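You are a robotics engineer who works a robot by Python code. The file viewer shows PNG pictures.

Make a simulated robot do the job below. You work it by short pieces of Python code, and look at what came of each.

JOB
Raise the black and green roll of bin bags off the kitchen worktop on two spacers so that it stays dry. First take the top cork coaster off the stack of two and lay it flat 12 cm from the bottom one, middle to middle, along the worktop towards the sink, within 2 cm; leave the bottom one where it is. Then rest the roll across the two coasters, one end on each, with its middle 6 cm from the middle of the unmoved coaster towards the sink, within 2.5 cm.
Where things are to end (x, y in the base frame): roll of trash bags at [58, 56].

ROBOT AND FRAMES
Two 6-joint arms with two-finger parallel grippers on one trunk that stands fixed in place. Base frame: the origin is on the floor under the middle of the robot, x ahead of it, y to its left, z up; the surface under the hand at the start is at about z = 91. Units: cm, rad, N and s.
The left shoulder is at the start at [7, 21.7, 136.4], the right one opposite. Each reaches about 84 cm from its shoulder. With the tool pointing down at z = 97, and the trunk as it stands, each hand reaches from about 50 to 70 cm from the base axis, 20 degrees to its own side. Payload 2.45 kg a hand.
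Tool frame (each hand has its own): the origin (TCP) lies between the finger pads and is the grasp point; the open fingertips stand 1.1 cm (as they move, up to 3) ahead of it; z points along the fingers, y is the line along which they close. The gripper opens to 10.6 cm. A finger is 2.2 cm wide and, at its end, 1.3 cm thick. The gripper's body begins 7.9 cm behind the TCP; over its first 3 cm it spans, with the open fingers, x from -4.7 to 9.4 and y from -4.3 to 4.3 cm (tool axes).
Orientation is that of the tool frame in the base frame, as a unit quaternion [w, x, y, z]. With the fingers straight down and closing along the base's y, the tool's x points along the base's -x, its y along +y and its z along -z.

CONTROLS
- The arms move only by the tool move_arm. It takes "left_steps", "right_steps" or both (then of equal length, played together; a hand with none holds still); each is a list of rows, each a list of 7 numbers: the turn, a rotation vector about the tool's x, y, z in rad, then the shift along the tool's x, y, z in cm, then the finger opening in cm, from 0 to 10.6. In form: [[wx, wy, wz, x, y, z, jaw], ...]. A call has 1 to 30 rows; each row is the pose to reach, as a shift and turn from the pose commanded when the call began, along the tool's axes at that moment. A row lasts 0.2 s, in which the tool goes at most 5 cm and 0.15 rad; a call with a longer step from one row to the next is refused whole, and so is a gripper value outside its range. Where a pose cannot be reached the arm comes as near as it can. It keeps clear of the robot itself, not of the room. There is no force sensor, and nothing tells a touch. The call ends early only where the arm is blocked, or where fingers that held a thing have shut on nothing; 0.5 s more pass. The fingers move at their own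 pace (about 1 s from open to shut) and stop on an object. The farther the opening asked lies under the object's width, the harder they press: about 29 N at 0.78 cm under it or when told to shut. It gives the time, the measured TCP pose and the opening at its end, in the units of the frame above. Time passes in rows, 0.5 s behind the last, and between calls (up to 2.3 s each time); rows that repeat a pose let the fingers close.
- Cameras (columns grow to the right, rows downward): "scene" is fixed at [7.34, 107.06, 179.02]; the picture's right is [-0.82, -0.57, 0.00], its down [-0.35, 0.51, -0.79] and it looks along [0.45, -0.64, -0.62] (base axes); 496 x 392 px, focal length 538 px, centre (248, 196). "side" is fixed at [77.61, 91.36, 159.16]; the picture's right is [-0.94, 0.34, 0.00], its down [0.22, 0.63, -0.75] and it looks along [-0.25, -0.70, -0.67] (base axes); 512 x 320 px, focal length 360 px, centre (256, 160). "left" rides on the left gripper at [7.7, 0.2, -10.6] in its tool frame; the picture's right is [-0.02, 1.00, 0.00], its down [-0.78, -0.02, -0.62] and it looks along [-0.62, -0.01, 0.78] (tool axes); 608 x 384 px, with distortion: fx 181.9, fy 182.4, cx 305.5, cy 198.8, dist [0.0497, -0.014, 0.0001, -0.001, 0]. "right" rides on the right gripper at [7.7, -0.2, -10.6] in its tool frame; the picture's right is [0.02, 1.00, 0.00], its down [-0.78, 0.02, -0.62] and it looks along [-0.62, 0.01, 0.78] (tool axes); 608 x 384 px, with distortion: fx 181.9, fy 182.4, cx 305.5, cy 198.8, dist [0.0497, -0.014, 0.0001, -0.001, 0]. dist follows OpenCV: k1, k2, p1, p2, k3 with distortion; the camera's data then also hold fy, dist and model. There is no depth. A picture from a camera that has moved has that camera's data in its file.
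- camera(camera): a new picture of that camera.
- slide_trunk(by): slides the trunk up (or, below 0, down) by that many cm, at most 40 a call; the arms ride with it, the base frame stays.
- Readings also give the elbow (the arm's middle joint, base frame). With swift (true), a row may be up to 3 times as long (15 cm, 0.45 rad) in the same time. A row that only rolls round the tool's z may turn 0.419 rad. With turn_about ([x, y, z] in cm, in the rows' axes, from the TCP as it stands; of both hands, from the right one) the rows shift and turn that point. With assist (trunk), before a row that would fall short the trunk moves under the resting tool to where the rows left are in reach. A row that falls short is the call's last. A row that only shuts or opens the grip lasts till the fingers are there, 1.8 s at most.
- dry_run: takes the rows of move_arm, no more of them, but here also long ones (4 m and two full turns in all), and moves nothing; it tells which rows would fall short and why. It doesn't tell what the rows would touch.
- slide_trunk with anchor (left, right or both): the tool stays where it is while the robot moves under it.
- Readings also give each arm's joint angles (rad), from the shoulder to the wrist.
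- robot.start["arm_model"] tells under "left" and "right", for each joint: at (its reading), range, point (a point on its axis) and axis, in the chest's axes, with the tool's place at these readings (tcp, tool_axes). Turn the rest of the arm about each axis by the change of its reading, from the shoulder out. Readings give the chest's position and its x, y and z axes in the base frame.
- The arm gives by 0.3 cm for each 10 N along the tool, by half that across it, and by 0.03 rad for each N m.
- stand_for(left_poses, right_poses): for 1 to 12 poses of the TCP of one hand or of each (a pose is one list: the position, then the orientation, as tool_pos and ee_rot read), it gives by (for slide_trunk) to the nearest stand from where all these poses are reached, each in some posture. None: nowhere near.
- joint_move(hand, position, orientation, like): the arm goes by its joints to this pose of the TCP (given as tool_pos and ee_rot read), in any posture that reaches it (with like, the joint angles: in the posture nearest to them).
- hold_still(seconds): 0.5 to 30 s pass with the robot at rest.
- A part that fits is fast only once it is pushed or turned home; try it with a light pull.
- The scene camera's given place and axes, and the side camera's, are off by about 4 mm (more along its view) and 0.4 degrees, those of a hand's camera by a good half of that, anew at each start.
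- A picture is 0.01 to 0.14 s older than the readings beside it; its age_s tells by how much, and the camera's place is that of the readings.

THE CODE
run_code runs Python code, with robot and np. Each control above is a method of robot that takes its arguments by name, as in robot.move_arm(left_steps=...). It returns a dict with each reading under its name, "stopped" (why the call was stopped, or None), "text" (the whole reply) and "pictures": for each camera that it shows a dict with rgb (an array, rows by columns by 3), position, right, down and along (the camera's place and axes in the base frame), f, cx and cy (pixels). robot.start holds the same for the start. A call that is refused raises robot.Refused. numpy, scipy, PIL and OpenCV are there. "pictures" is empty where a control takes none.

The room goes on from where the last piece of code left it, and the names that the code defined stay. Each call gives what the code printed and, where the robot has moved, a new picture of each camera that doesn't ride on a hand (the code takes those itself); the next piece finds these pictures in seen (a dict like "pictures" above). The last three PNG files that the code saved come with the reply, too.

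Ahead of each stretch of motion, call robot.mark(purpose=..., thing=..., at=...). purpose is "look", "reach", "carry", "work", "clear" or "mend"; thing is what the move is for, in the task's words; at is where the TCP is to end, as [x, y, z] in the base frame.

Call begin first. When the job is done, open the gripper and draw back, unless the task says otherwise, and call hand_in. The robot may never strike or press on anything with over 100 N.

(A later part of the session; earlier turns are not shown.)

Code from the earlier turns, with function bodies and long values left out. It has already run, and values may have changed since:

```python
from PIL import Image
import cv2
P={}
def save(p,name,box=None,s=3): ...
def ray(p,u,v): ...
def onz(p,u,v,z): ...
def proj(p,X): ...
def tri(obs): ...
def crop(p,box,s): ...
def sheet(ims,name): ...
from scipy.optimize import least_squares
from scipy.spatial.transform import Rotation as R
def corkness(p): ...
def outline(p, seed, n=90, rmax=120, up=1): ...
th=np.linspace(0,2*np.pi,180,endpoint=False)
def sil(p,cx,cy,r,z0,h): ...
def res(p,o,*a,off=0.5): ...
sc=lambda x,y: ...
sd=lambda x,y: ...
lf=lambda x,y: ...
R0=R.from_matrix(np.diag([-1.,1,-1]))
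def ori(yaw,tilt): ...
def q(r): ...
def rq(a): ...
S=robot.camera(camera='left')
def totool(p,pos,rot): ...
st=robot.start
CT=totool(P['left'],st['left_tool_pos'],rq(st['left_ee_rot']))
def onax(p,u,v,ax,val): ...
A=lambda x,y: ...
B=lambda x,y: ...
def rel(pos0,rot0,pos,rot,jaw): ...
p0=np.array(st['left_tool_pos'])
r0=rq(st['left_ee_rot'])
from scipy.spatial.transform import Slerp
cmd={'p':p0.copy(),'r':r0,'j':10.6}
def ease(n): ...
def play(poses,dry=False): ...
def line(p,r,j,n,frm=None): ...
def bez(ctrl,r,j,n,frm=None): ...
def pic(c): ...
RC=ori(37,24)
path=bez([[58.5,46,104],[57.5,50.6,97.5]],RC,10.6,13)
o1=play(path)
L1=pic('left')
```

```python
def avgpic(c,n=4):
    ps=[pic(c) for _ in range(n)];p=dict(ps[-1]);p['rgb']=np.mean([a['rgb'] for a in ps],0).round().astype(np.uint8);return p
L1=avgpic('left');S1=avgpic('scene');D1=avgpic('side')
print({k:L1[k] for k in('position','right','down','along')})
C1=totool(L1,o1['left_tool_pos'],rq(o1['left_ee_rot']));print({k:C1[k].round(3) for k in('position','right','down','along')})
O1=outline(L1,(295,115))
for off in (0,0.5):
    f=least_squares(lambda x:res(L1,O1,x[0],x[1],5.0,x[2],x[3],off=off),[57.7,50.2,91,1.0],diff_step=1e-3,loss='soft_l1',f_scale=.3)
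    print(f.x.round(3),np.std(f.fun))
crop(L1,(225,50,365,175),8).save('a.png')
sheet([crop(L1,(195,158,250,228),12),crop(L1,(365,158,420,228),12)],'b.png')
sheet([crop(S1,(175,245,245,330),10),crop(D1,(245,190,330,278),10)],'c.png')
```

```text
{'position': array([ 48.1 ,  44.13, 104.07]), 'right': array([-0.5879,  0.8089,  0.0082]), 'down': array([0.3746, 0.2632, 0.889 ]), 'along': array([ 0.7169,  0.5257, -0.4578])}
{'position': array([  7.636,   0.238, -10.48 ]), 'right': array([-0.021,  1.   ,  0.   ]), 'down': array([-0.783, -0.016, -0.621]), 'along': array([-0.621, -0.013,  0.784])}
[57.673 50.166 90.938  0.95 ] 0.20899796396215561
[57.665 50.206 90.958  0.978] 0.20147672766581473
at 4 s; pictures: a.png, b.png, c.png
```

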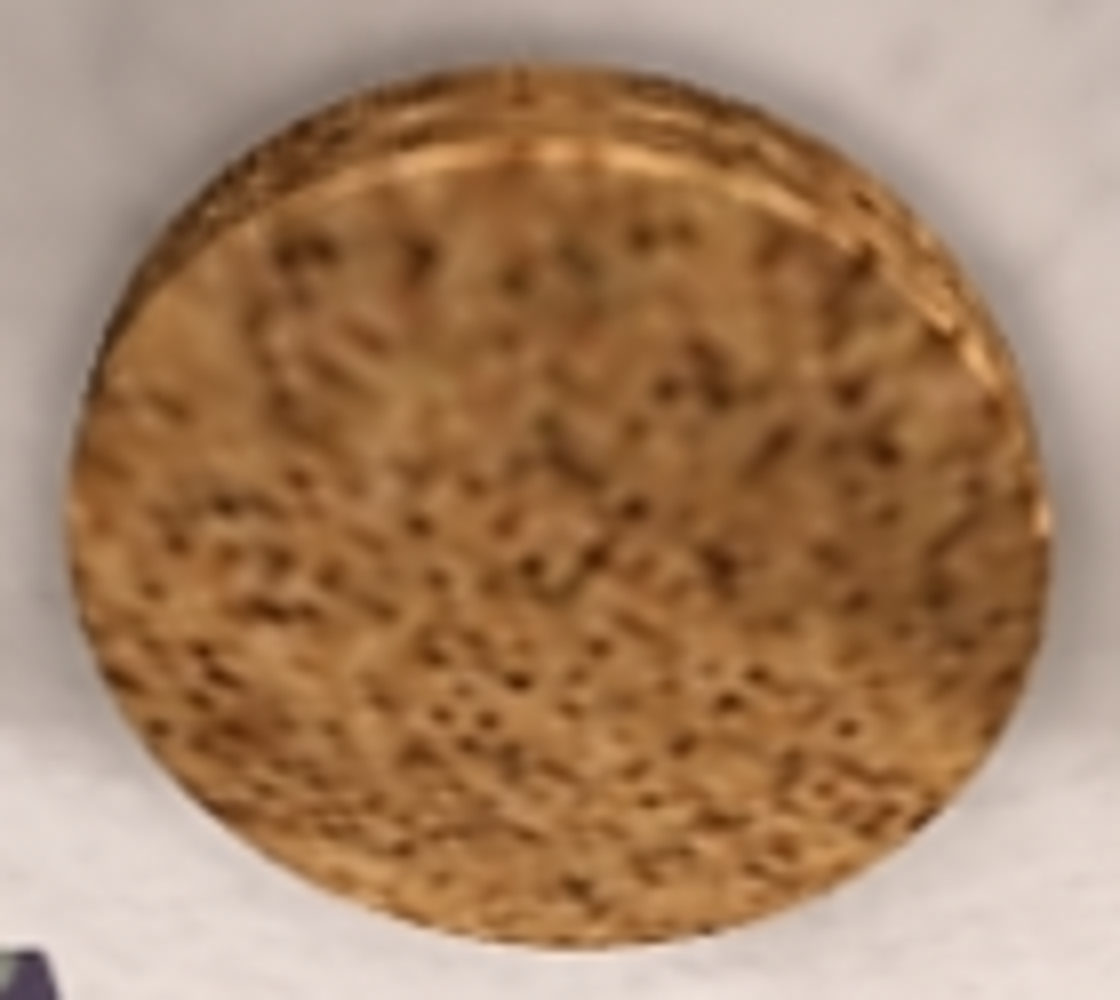

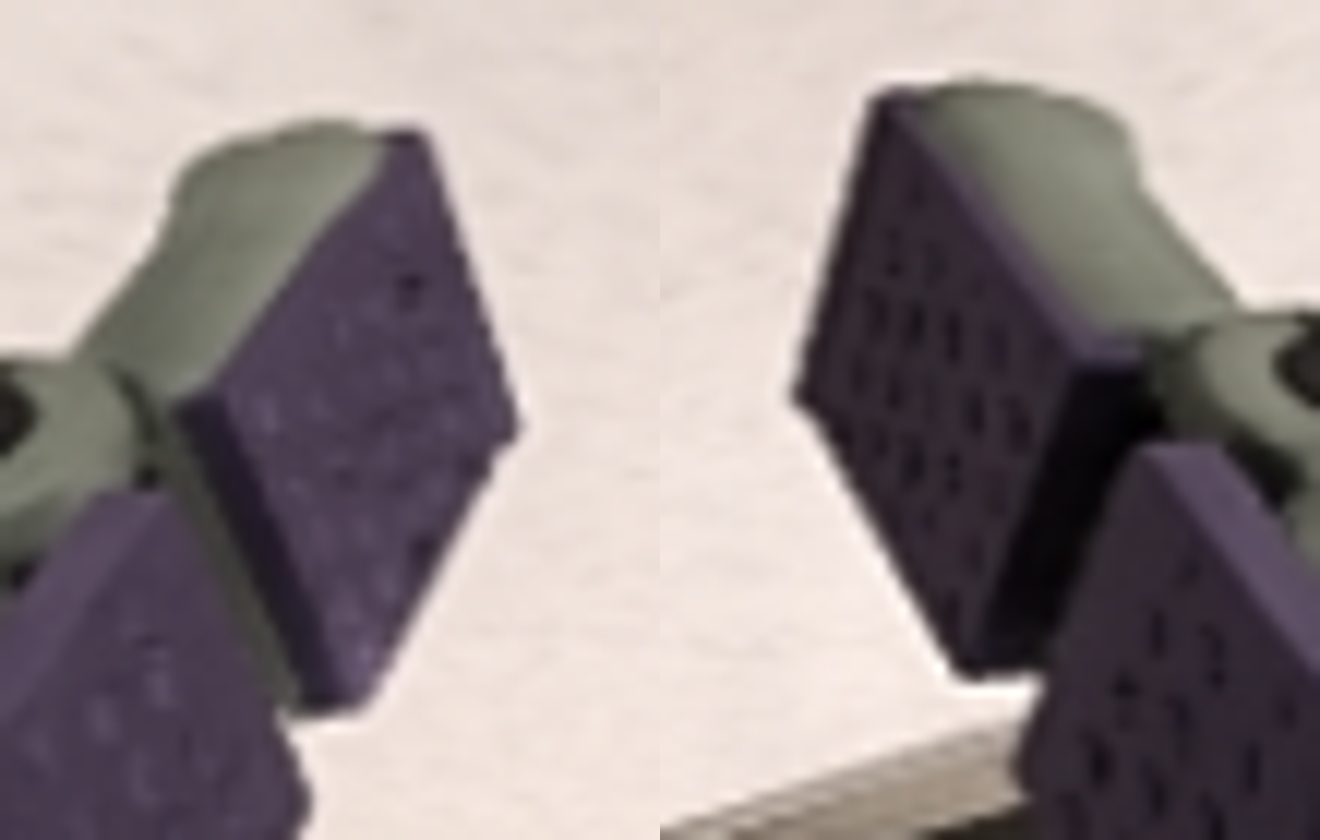

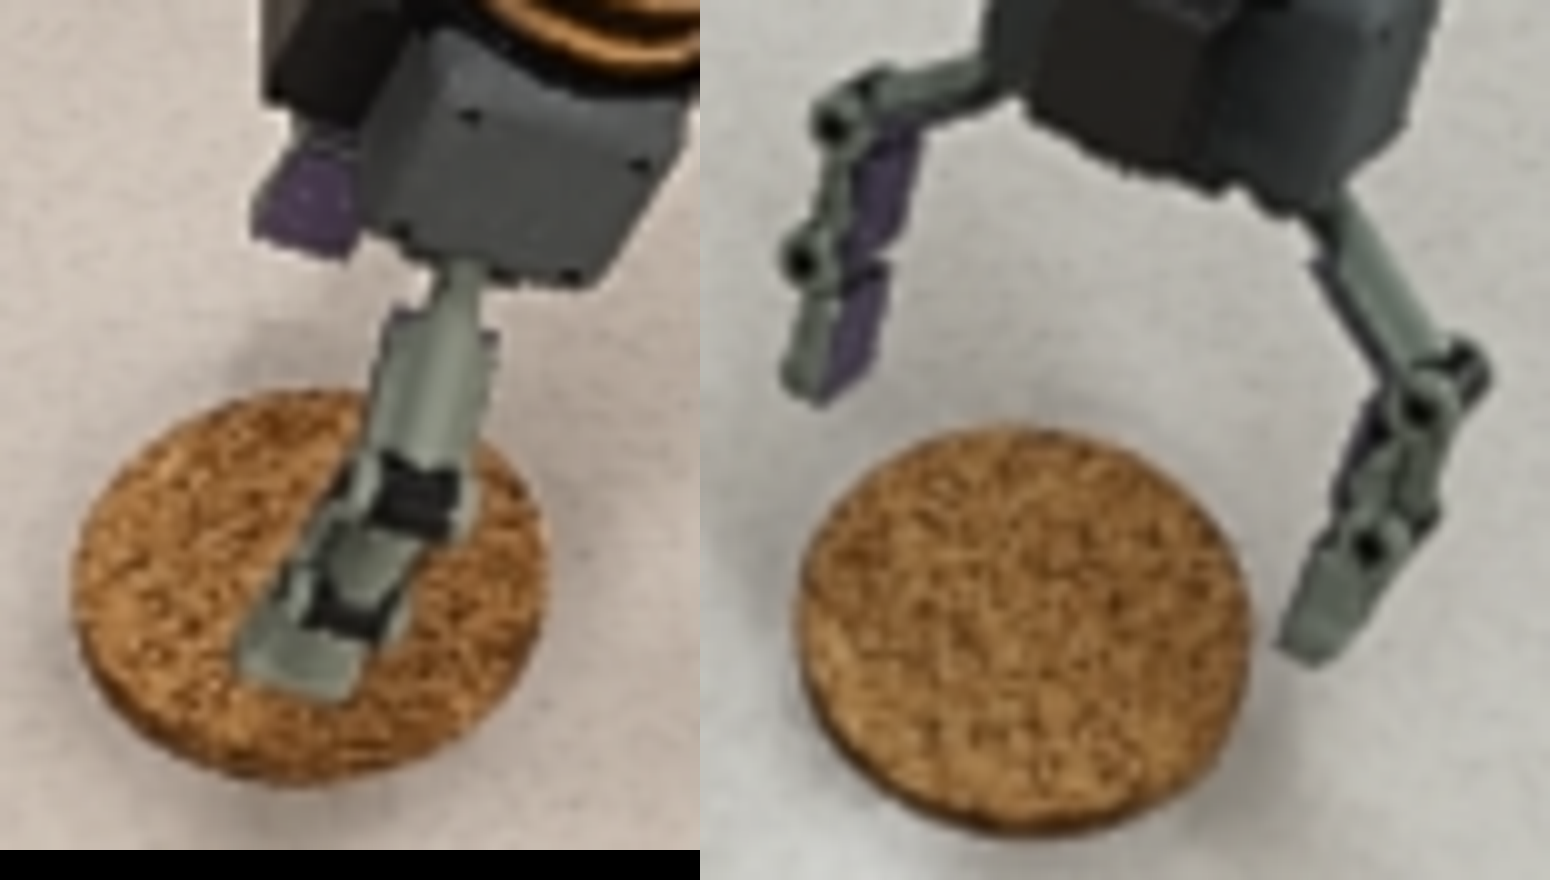

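```python
def pair(p,a,b,gap,ydir):
    o,da=ray(p,*a);_,db=ray(p,*b)
    s=np.linalg.lstsq(np.stack([-da,db],1),gap*np.array(ydir),rcond=None)[0]
    return o+da*s[0],o+db*s[1]
A=lambda x,y:(195+x/12,158+y/12);B=lambda x,y:(365+(x-660)/12,158+y/12)
cor={'tn':(A(428,131),B(872,92)),'tf':(A(523,430),B(790,398)),'bn':(A(222,393),B(1082,364)),'bf':(A(358,712),B(962,680))}
for k,(a,b) in cor.items():
    x,y=pair(C1,a,b,10.62,[0,1,0]);print(k,x.round(2),y.round(2),((x+y)/2).round(2))
r1=rq(o1['left_ee_rot'])
for k,(a,b) in cor.items():
    x,y=pair(L1,a,b,10.62,r1.apply([0,1,0]));print(k,x.round(2),y.round(2),((x+y)/2).round(2))
print('nominal corner',np.array(o1['left_tool_pos'])+r1.apply([1.1,0,1.1]))
# near side heights
for v in (64,105,137,150,165):
    o,d=ray(L1,225+550/8,50+v/8)
    c=np.array([57.665,50.206]);a=d[:2]@d[:2];b=2*(o[:2]-c)@d[:2];cc=(o[:2]-c)@(o[:2]-c)-25
    s=(-b-np.sqrt(b*b-4*a*cc))/2/a;print(v,(o+s*d).round(2))
# overlays of nominal pads on fixed cams
def overlay(p,box,s,polys):
    im=np.array(crop(p,box,s))
    for pts,col in polys:
        uv=(proj(p,pts)-box[:2])*s
        cv2.polylines(im,[(uv*16).astype(np.int32)],True,col,1,cv2.LINE_AA,4)
    return Image.fromarray(im)
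def pads(pos,r,gap,tip):
    return [(np.array(pos)+r.apply([[1.1,s*gap/2,tip],[-1.1,s*gap/2,tip],[-1.1,s*gap/2,tip-2.6],[1.1,s*gap/2,tip-2.6]]),(255,0,0)) for s in(-1,1)]
def circ(cx,cy,z,r=5): return np.stack([cx+r*np.cos(th),cy+r*np.sin(th),np.full_like(th,z)],1)
pl=pads(o1['left_tool_pos'],r1,10.62,1.1)+[(circ(57.665,50.206,91.95),(0,0,255))]
sheet([overlay(S1,(175,245,245,330),10,pl),overlay(D1,(245,190,330,278),10,pl)],'a.png')
```

```text
tn [ 1.37 -5.15  0.92] [1.4  5.47 0.94] [1.39 0.16 0.93]
tf [-0.8  -5.14  0.91] [-0.77  5.48  0.93] [-0.79  0.17  0.92]
bn [ 1.56 -5.15 -1.94] [ 1.53  5.47 -1.96] [ 1.54  0.16 -1.95]
bf [-0.56 -5.14 -1.92] [-0.55  5.48 -1.92] [-0.56  0.17 -1.92]
tn [59.65 46.11 96.26] [53.23 54.57 96.23] [56.44 50.34 96.25]
tf [61.22 47.31 97.17] [54.8  55.77 97.14] [58.01 51.54 97.15]
bn [58.58 45.29 98.79] [52.19 53.78 98.83] [55.38 49.54 98.81]
bf [60.11 46.47 99.66] [53.71 54.94 99.64] [56.91 50.71 99.65]
nominal corner [56.80246773 50.40888487 96.2143461 ]
64 [53.57 47.34 90.97]
105 [53.56 47.35 91.53]
137 [53.56 47.35 91.94]
150 [53.56 47.36 92.11]
165 [53.55 47.36 92.3 ]
at 4 s; pictures: a.png
```

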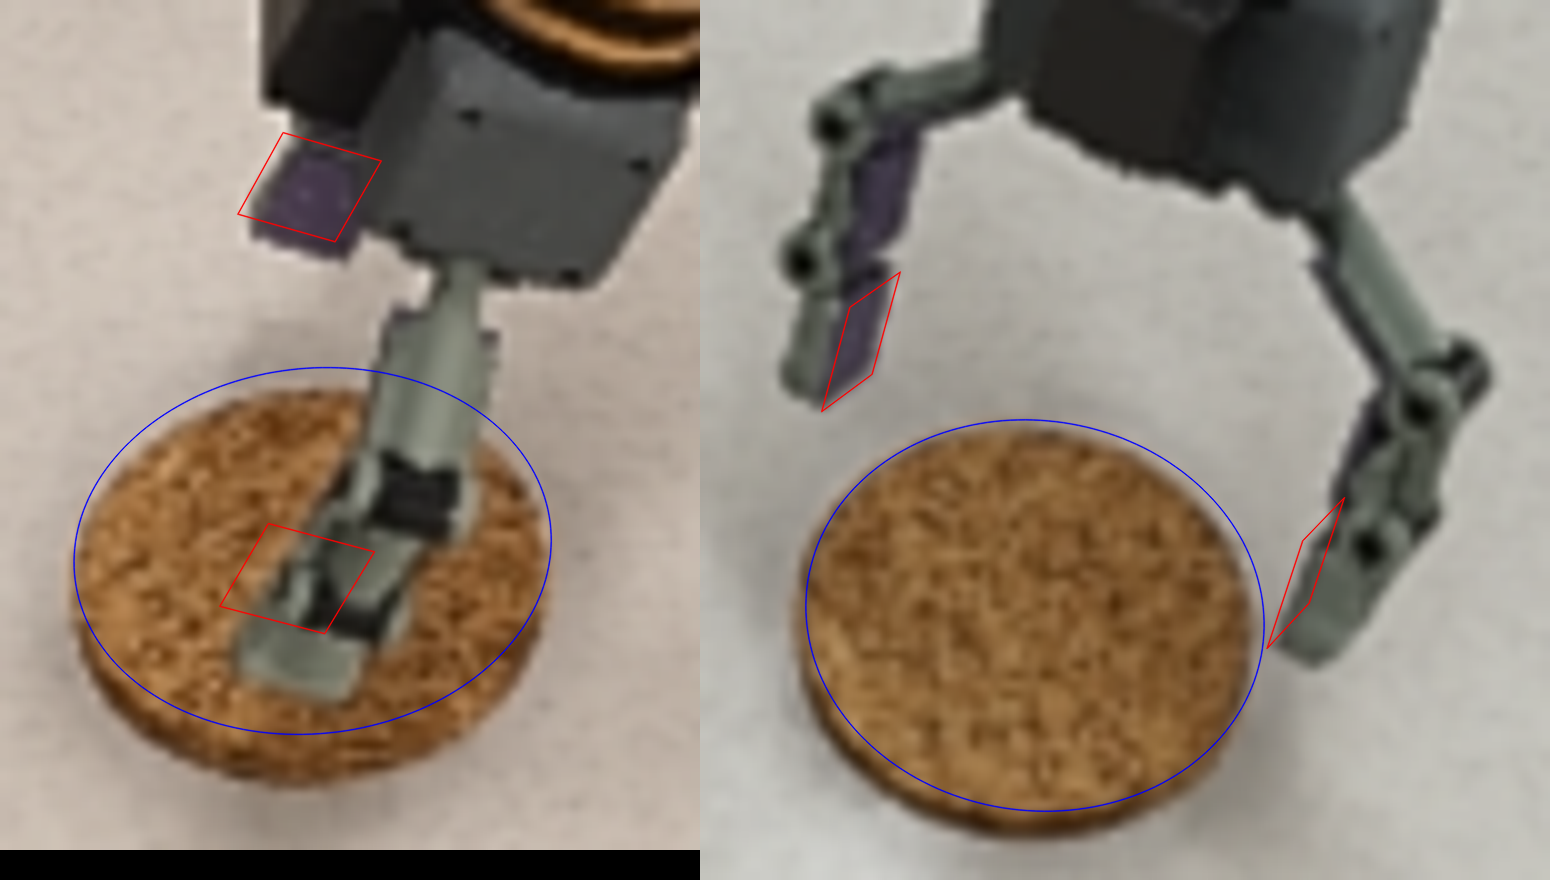

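```python
tgt=cmd['p']+np.array([0.89,-0.39,-3.95])
robot.mark(purpose='reach',thing='top cork coaster',at=[58.2,50.3,93.3])
o2=play(bez([tgt+[0,0,2],tgt],RC,10.6,6))
def meas(seed=(306,150)):
    L=avgpic('left');Oo=outline(L,seed)
    f=least_squares(lambda x:res(L,Oo,x[0],x[1],5.0,x[2],x[3]),[57.7,50.2,91,1.0],diff_step=1e-3,loss='cauchy',f_scale=.3)
    print('stack',f.x.round(3),np.median(abs(f.fun)))
    yd=rq(last['left_ee_rot']).apply([0,1,0])
    x,y=pair(L,*cor['tn'],10.62,yd);m=(x+y)/2
    d=m[:2]-f.x[:2];u=np.array([np.cos(np.radians(37)),np.sin(np.radians(37))])
    print('corner',x.round(2),y.round(2),'radial',d@u,'lat',d@[-u[1],u[0]],'above seam',m[2]-f.x[2]-f.x[3]/2)
    return L,Oo,f.x
last=o2
L2,O2,x2=meas()
S2=avgpic('scene');D2=avgpic('side')
crop(L2,(190,75,420,230),6).save('a.png')
sheet([crop(S2,(175,250,245,335),10),crop(D2,(240,200,325,285),10)],'b.png')
```

```text
None
time: 5.5
left_tool_pos: [58.16, 50.25, 93.85]
left_ee_rot: [0.199, -0.312, 0.927, 0.068]
left_finger_gap: 10.63
left_joint angles: [0.382, 0.555, 0.0, 1.211, 0.319, -1.262, 0.483]
left_elbow: [19.29, 37.52, 114.35]
right_tool_pos: [64.19, -21.58, 102.63]
right_ee_rot: [-0.001, 0.0, 1.0, -0.001]
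right_finger_gap: 10.57
right_joint angles: [0.876, 0.0, 0.0, 0.939, 0.0, -1.813, 0.0]
right_elbow: [31.65, -21.91, 119.66]
left joints allow a turn about the tool's z of: [3.491, -2.443]
trunk travel left (down, up): [-83.7, 10.3]
chest position: [0.5, 0.16, 136.46]
chest axes: [[1.0, 0.0, -0.0037], [0.0, 1.0, -0.0009], [0.0037, 0.0009, 1.0]]
cmd [58.39 50.21 93.55] [ 0.1972 -0.3104  0.9276  0.066 ]
stack [57.63  50.257 90.936  0.995] 0.12756080682173127
corner [60.54 45.63 92.28] [54.11 54.08 92.28] radial -0.48518736063021944 lat -0.1344629655023919 above seam 0.8460485936608095
at 5 s; pictures: scene, side, a.png, b.png
```

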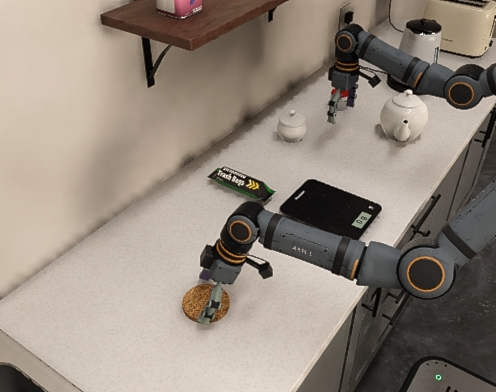

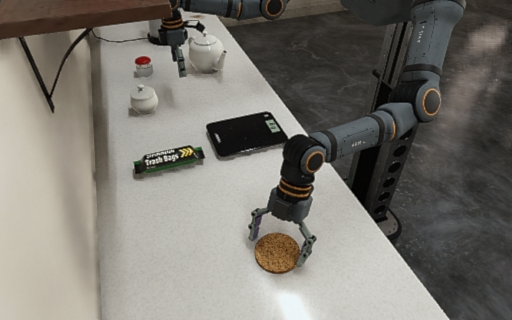

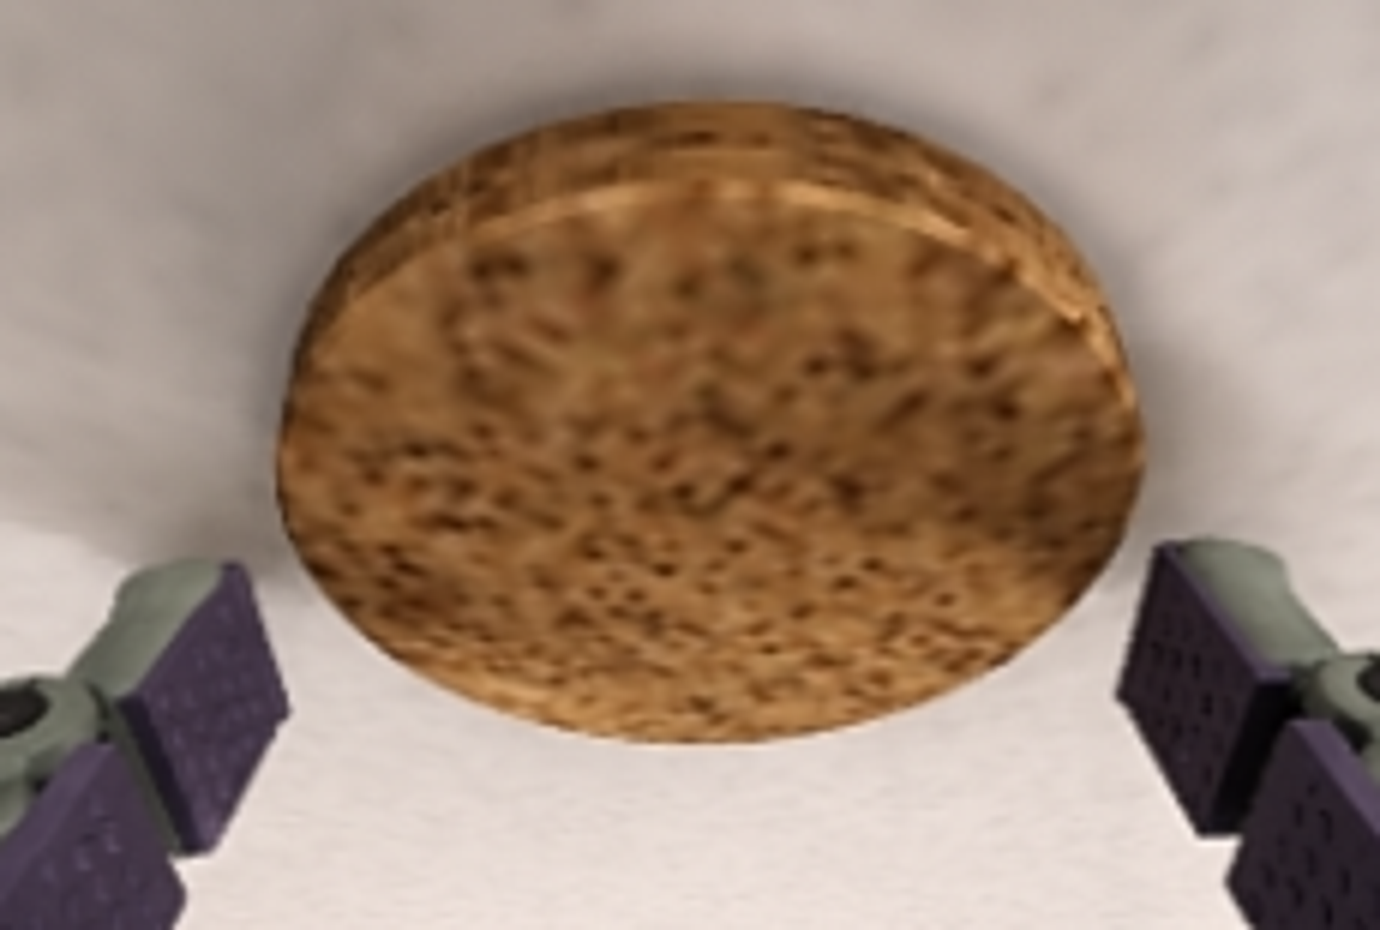

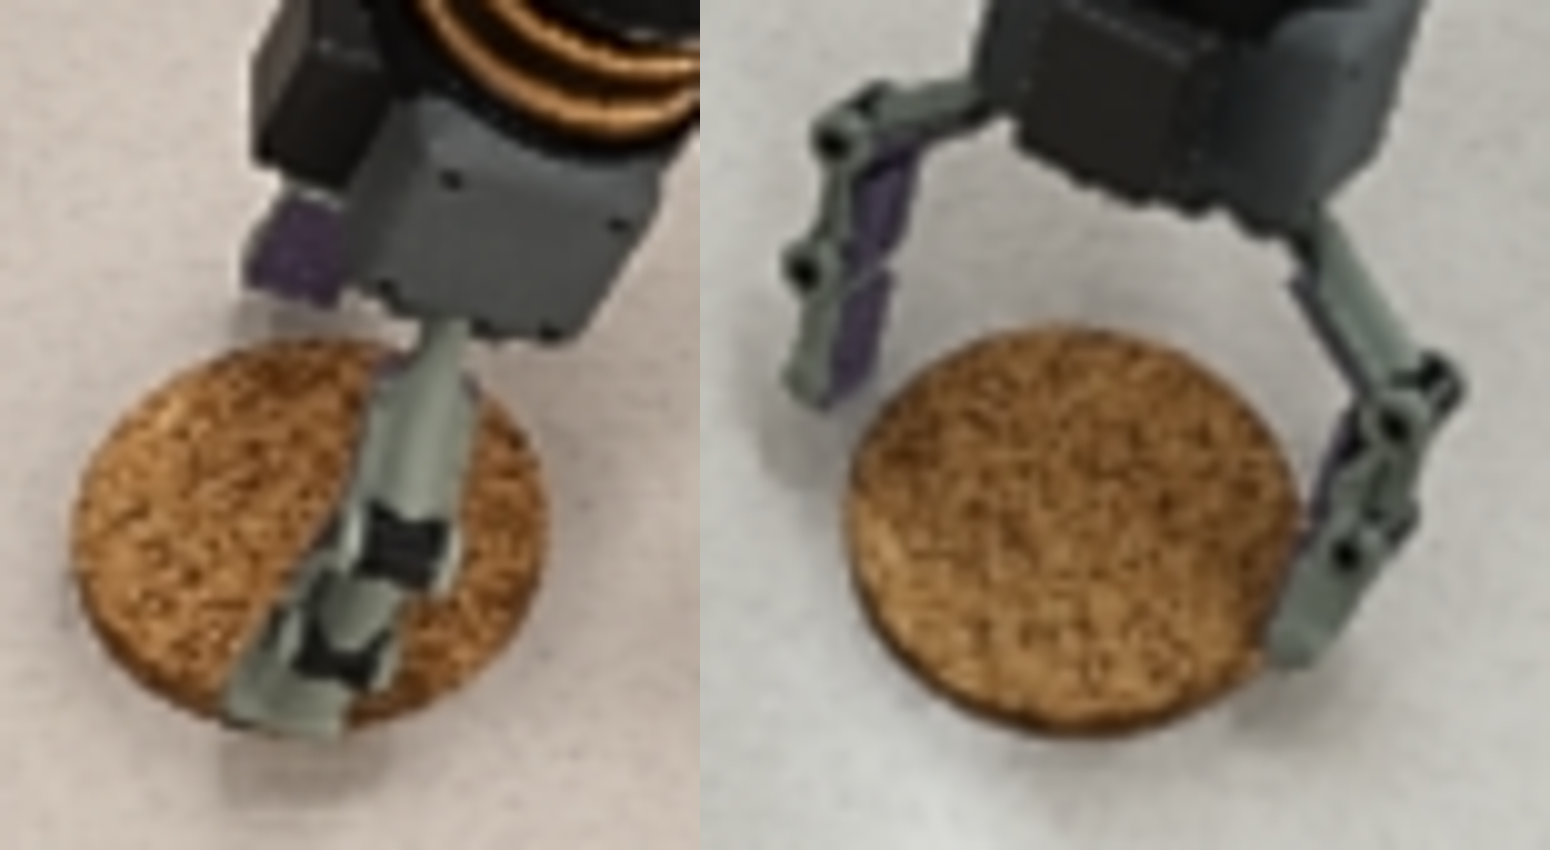

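```python
U=np.array([np.cos(np.radians(37)),np.sin(np.radians(37)),0]);V=np.array([-U[1],U[0],0]);Z=np.array([0,0,1.])
tgt=cmd['p']+0.05*U+0.12*V-0.37*Z
o3=play(line(tgt,RC,10.6,2)+[(tgt,RC,10.6),(tgt,RC,9.65)])
last=o3
L3,O3,x3=meas()
S3=avgpic('scene');D3=avgpic('side')
crop(L3,(190,75,420,230),6).save('a.png')
sheet([crop(S3,(175,250,245,335),10),crop(D3,(240,200,325,285),10)],'b.png')
sheet([crop(L3,(200,148,255,218),12),crop(L3,(360,148,415,218),12)],'c.png')
```

```text
None
time: 6.9
left_tool_pos: [58.19, 50.38, 93.28]
left_ee_rot: [0.199, -0.312, 0.927, 0.068]
left_finger_gap: 10.0
left_joint angles: [0.382, 0.552, 0.0, 1.197, 0.318, -1.25, 0.48]
left_elbow: [18.88, 37.32, 113.96]
right_tool_pos: [64.19, -21.59, 102.64]
right_ee_rot: [-0.001, 0.0, 1.0, -0.001]
right_finger_gap: 10.57
right_joint angles: [0.876, 0.0, 0.0, 0.939, 0.0, -1.813, 0.0]
right_elbow: [31.74, -21.44, 119.74]
left joints allow a turn about the tool's z of: [3.491, -2.443]
trunk travel left (down, up): [-83.7, 10.3]
chest position: [0.48, 0.16, 136.46]
chest axes: [[1.0, 0.0, -0.0035], [0.0, 1.0, -0.0009], [0.0035, 0.0009, 1.0]]
cmd [58.36 50.34 93.18] [ 0.1972 -0.3104  0.9276  0.066 ]
stack [57.697 50.283 90.955  1.011] 0.19795528292834164
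corner [60.56 45.74 91.86] [54.13 54.2  91.87] radial -0.46917126922726204 lat -0.0391518210929946 above seam 0.40460139994518185
at 7 s; pictures: scene, side, a.png, b.png, c.png
```

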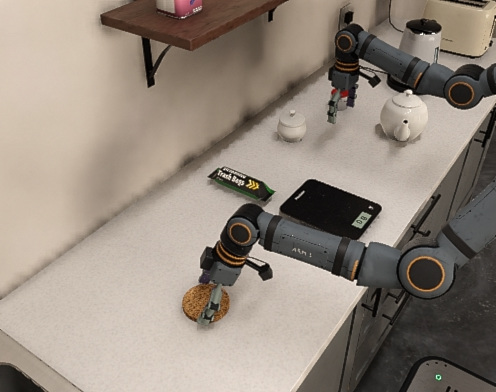

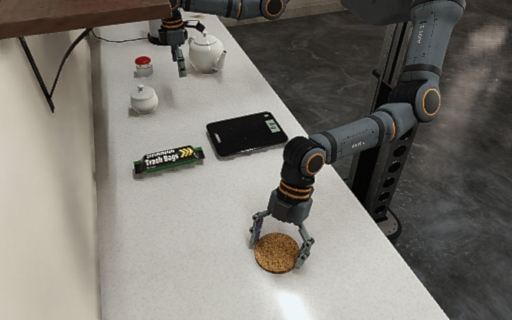

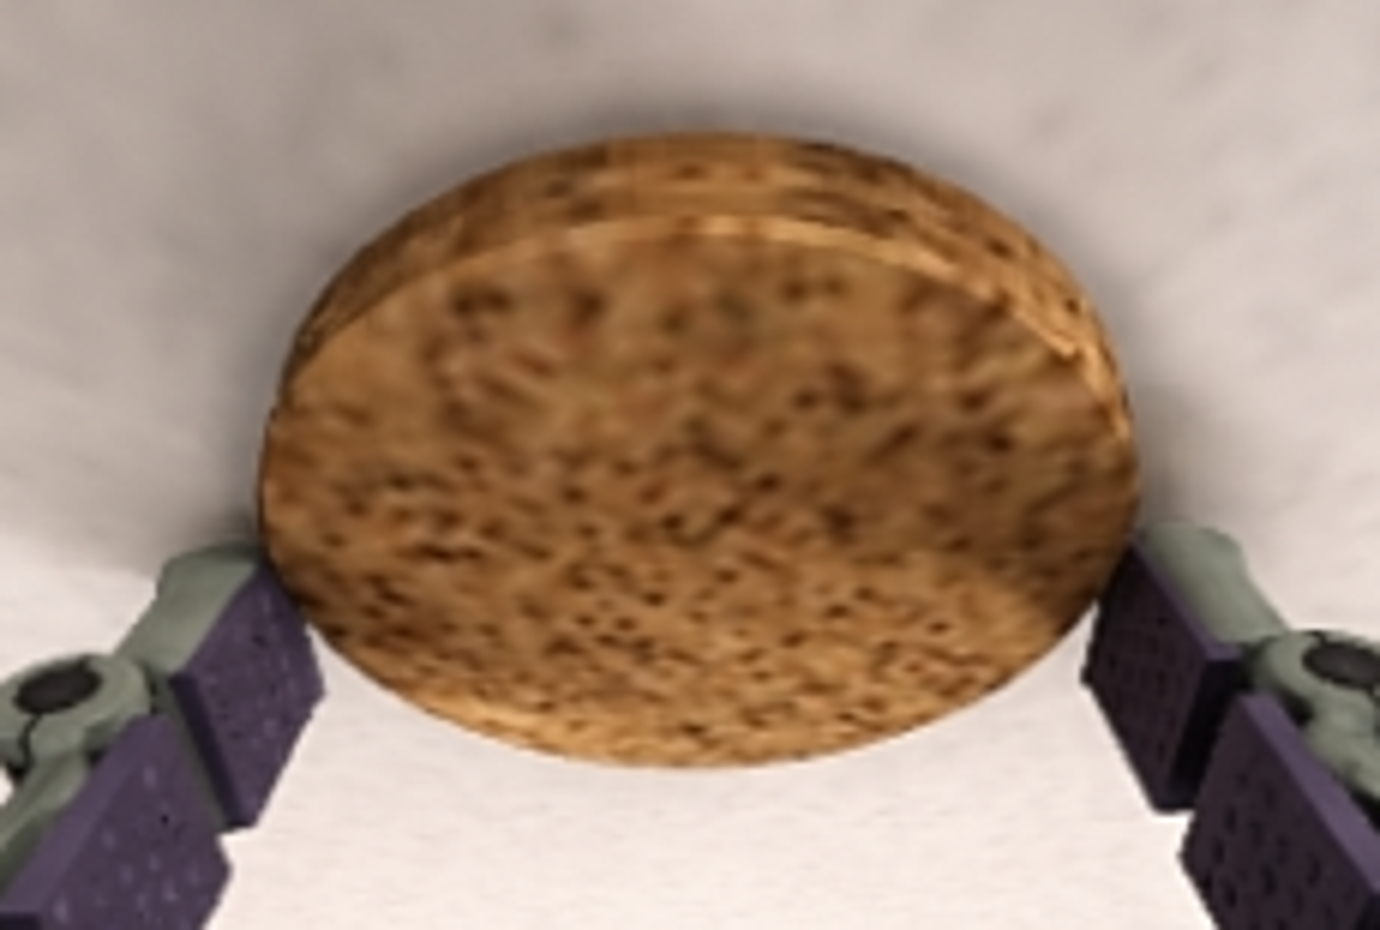

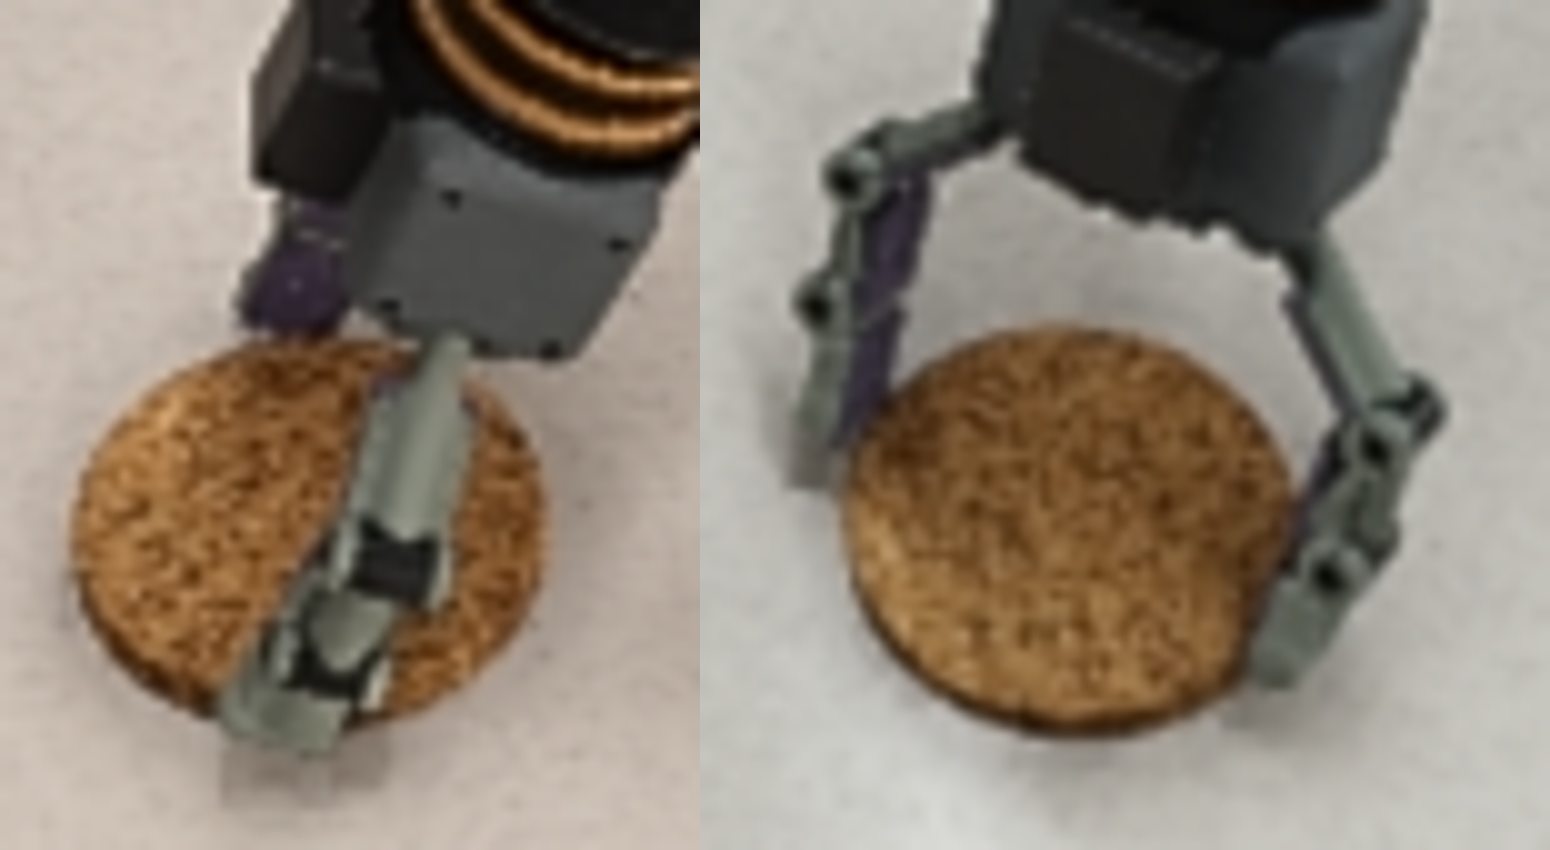

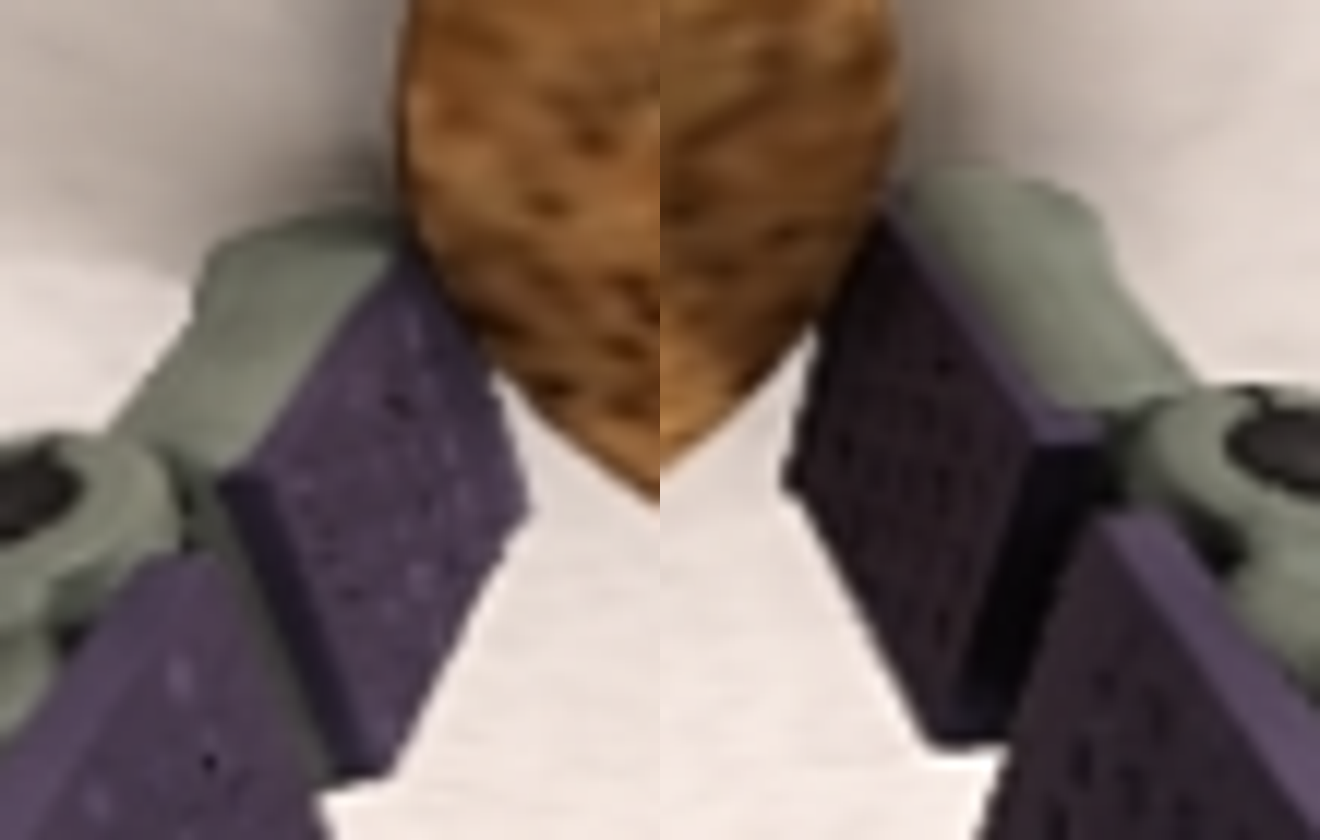

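```python
G=cmd['p'].copy()
robot.mark(purpose='carry',thing='top cork coaster',at=[58.2,62.4,92.8])
o4=play(bez([G+[0,0,1.5],G+[0,0.5,2.0]],RC,9.65,4))
L4=avgpic('left');S4=avgpic('scene');D4=avgpic('side')
crop(L4,(190,55,420,230),5).save('a.png')
sheet([crop(S4,(175,250,245,335),10),crop(D4,(240,200,325,285),10)],'b.png')
```

```text
None
time: 8.1
left_tool_pos: [58.24, 50.77, 95.25]
left_ee_rot: [0.199, -0.312, 0.927, 0.067]
left_finger_gap: 10.0
left_joint angles: [0.389, 0.579, 0.0, 1.239, 0.342, -1.297, 0.483]
left_elbow: [19.04, 37.78, 114.37]
right_tool_pos: [64.2, -21.57, 102.63]
right_ee_rot: [-0.001, 0.0, 1.0, -0.001]
right_finger_gap: 10.57
right_joint angles: [0.876, 0.0, 0.0, 0.939, 0.0, -1.813, 0.0]
right_elbow: [31.74, -21.44, 119.74]
left joints allow a turn about the tool's z of: [3.491, -2.443]
trunk travel left (down, up): [-83.7, 10.3]
chest position: [0.51, 0.18, 136.46]
chest axes: [[1.0, 0.0, -0.0037], [0.0, 1.0, -0.001], [0.0037, 0.001, 1.0]]
cmd [58.36 50.84 95.18] [ 0.1972 -0.3104  0.9276  0.066 ]
at 8 s; pictures: scene, side, a.png, b.png
```

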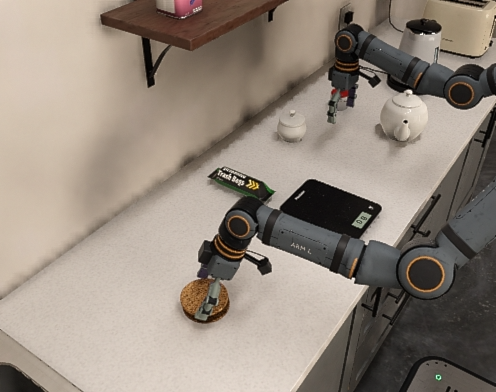

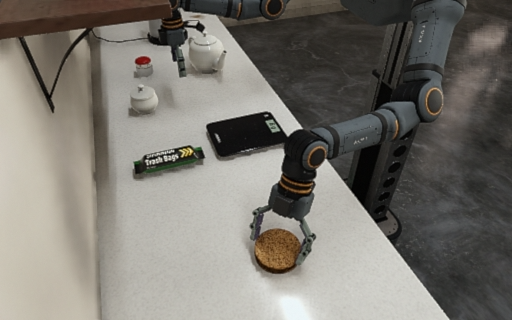

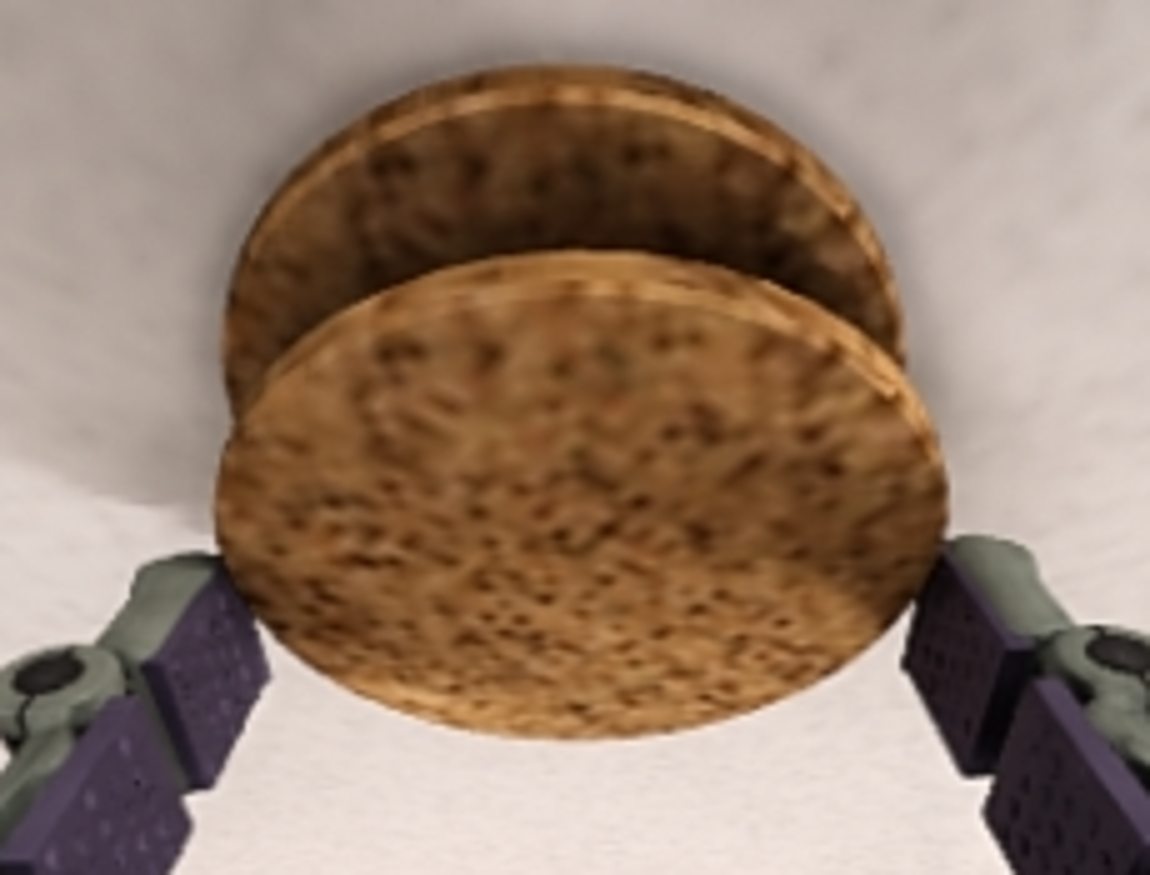

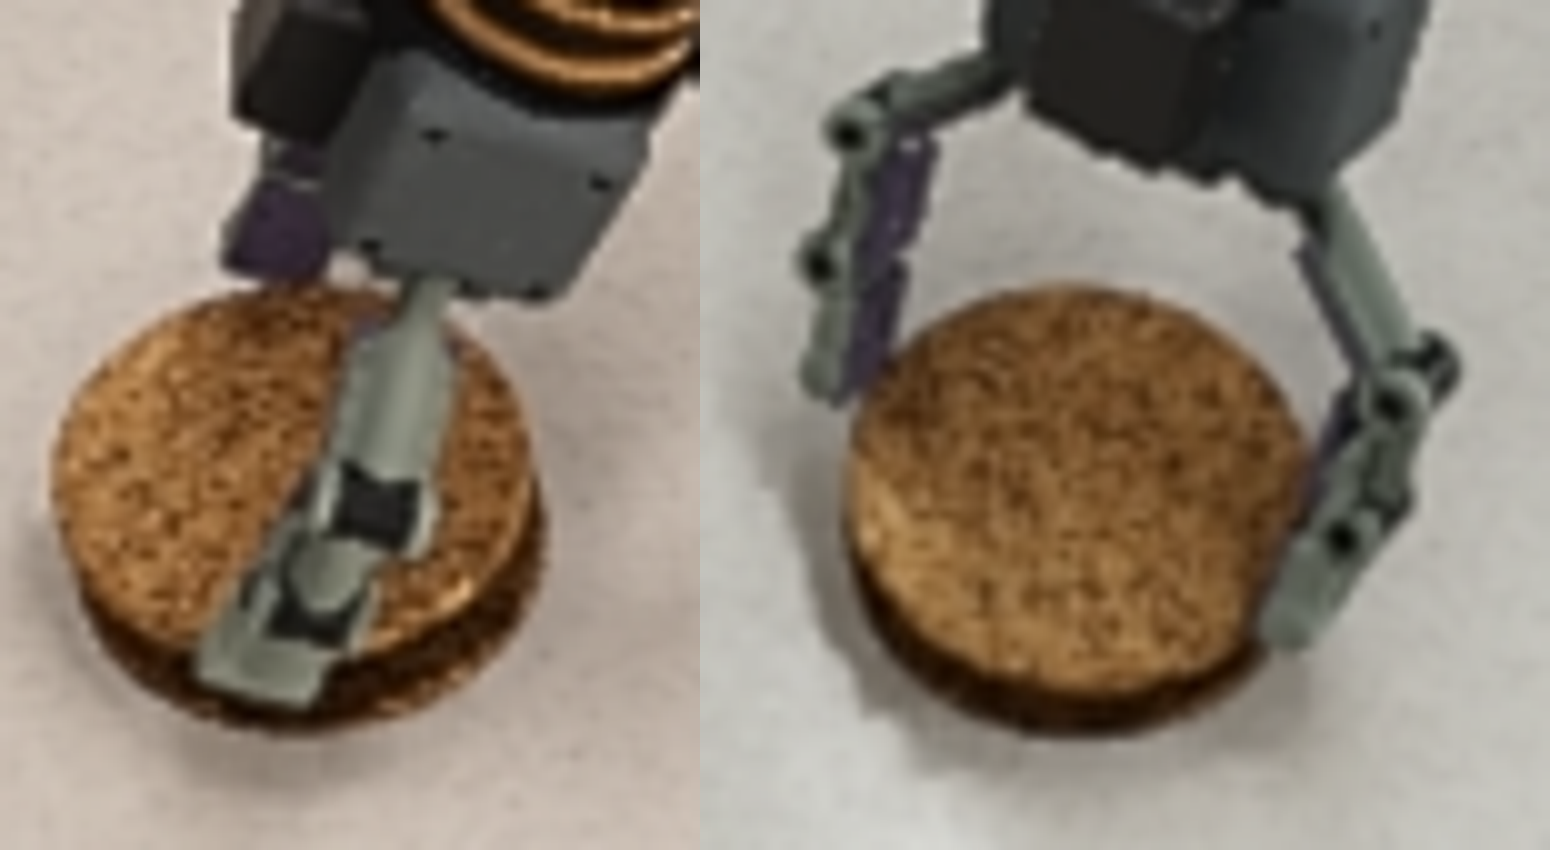

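```python
T=G+[0,12,-0.52]
path=bez([G+[0,8,2.2],T+[0,0,2.5],T],RC,9.65,9)
d=play(path,True);print(d)
if 'every row' in d:
    o5=play(path);last=o5
    L5=avgpic('left');S5=avgpic('scene');D5=avgpic('side')
    crop(L5,(60,0,420,230),4).save('a.png')
    sheet([crop(S5,(135,270,245,370),8),crop(D5,(240,220,335,320),8)],'b.png')
```

```text
every row is in reach
None
time: 10.6
left_tool_pos: [58.24, 62.29, 92.85]
left_ee_rot: [0.199, -0.312, 0.927, 0.067]
left_finger_gap: 10.0
left_joint angles: [0.681, 0.654, 0.0, 0.616, 0.44, -1.009, 0.141]
left_elbow: [24.28, 39.71, 119.98]
right_tool_pos: [64.2, -21.58, 102.64]
right_ee_rot: [-0.001, 0.0, 1.0, -0.001]
right_finger_gap: 10.57
right_joint angles: [0.874, 0.0, 0.0, 0.939, 0.0, -1.813, 0.0]
right_elbow: [31.73, -21.86, 119.75]
left joints allow a turn about the tool's z of: [3.142, -2.793]
trunk travel left (down, up): [-83.7, 10.3]
chest position: [0.52, 0.21, 136.46]
chest axes: [[1.0, 0.0, -0.0038], [0.0, 1.0, -0.0013], [0.0038, 0.0013, 1.0]]
cmd [58.36 62.34 92.66] [ 0.1972 -0.3104  0.9276  0.066 ]
at 11 s; pictures: scene, side, a.png, b.png
```

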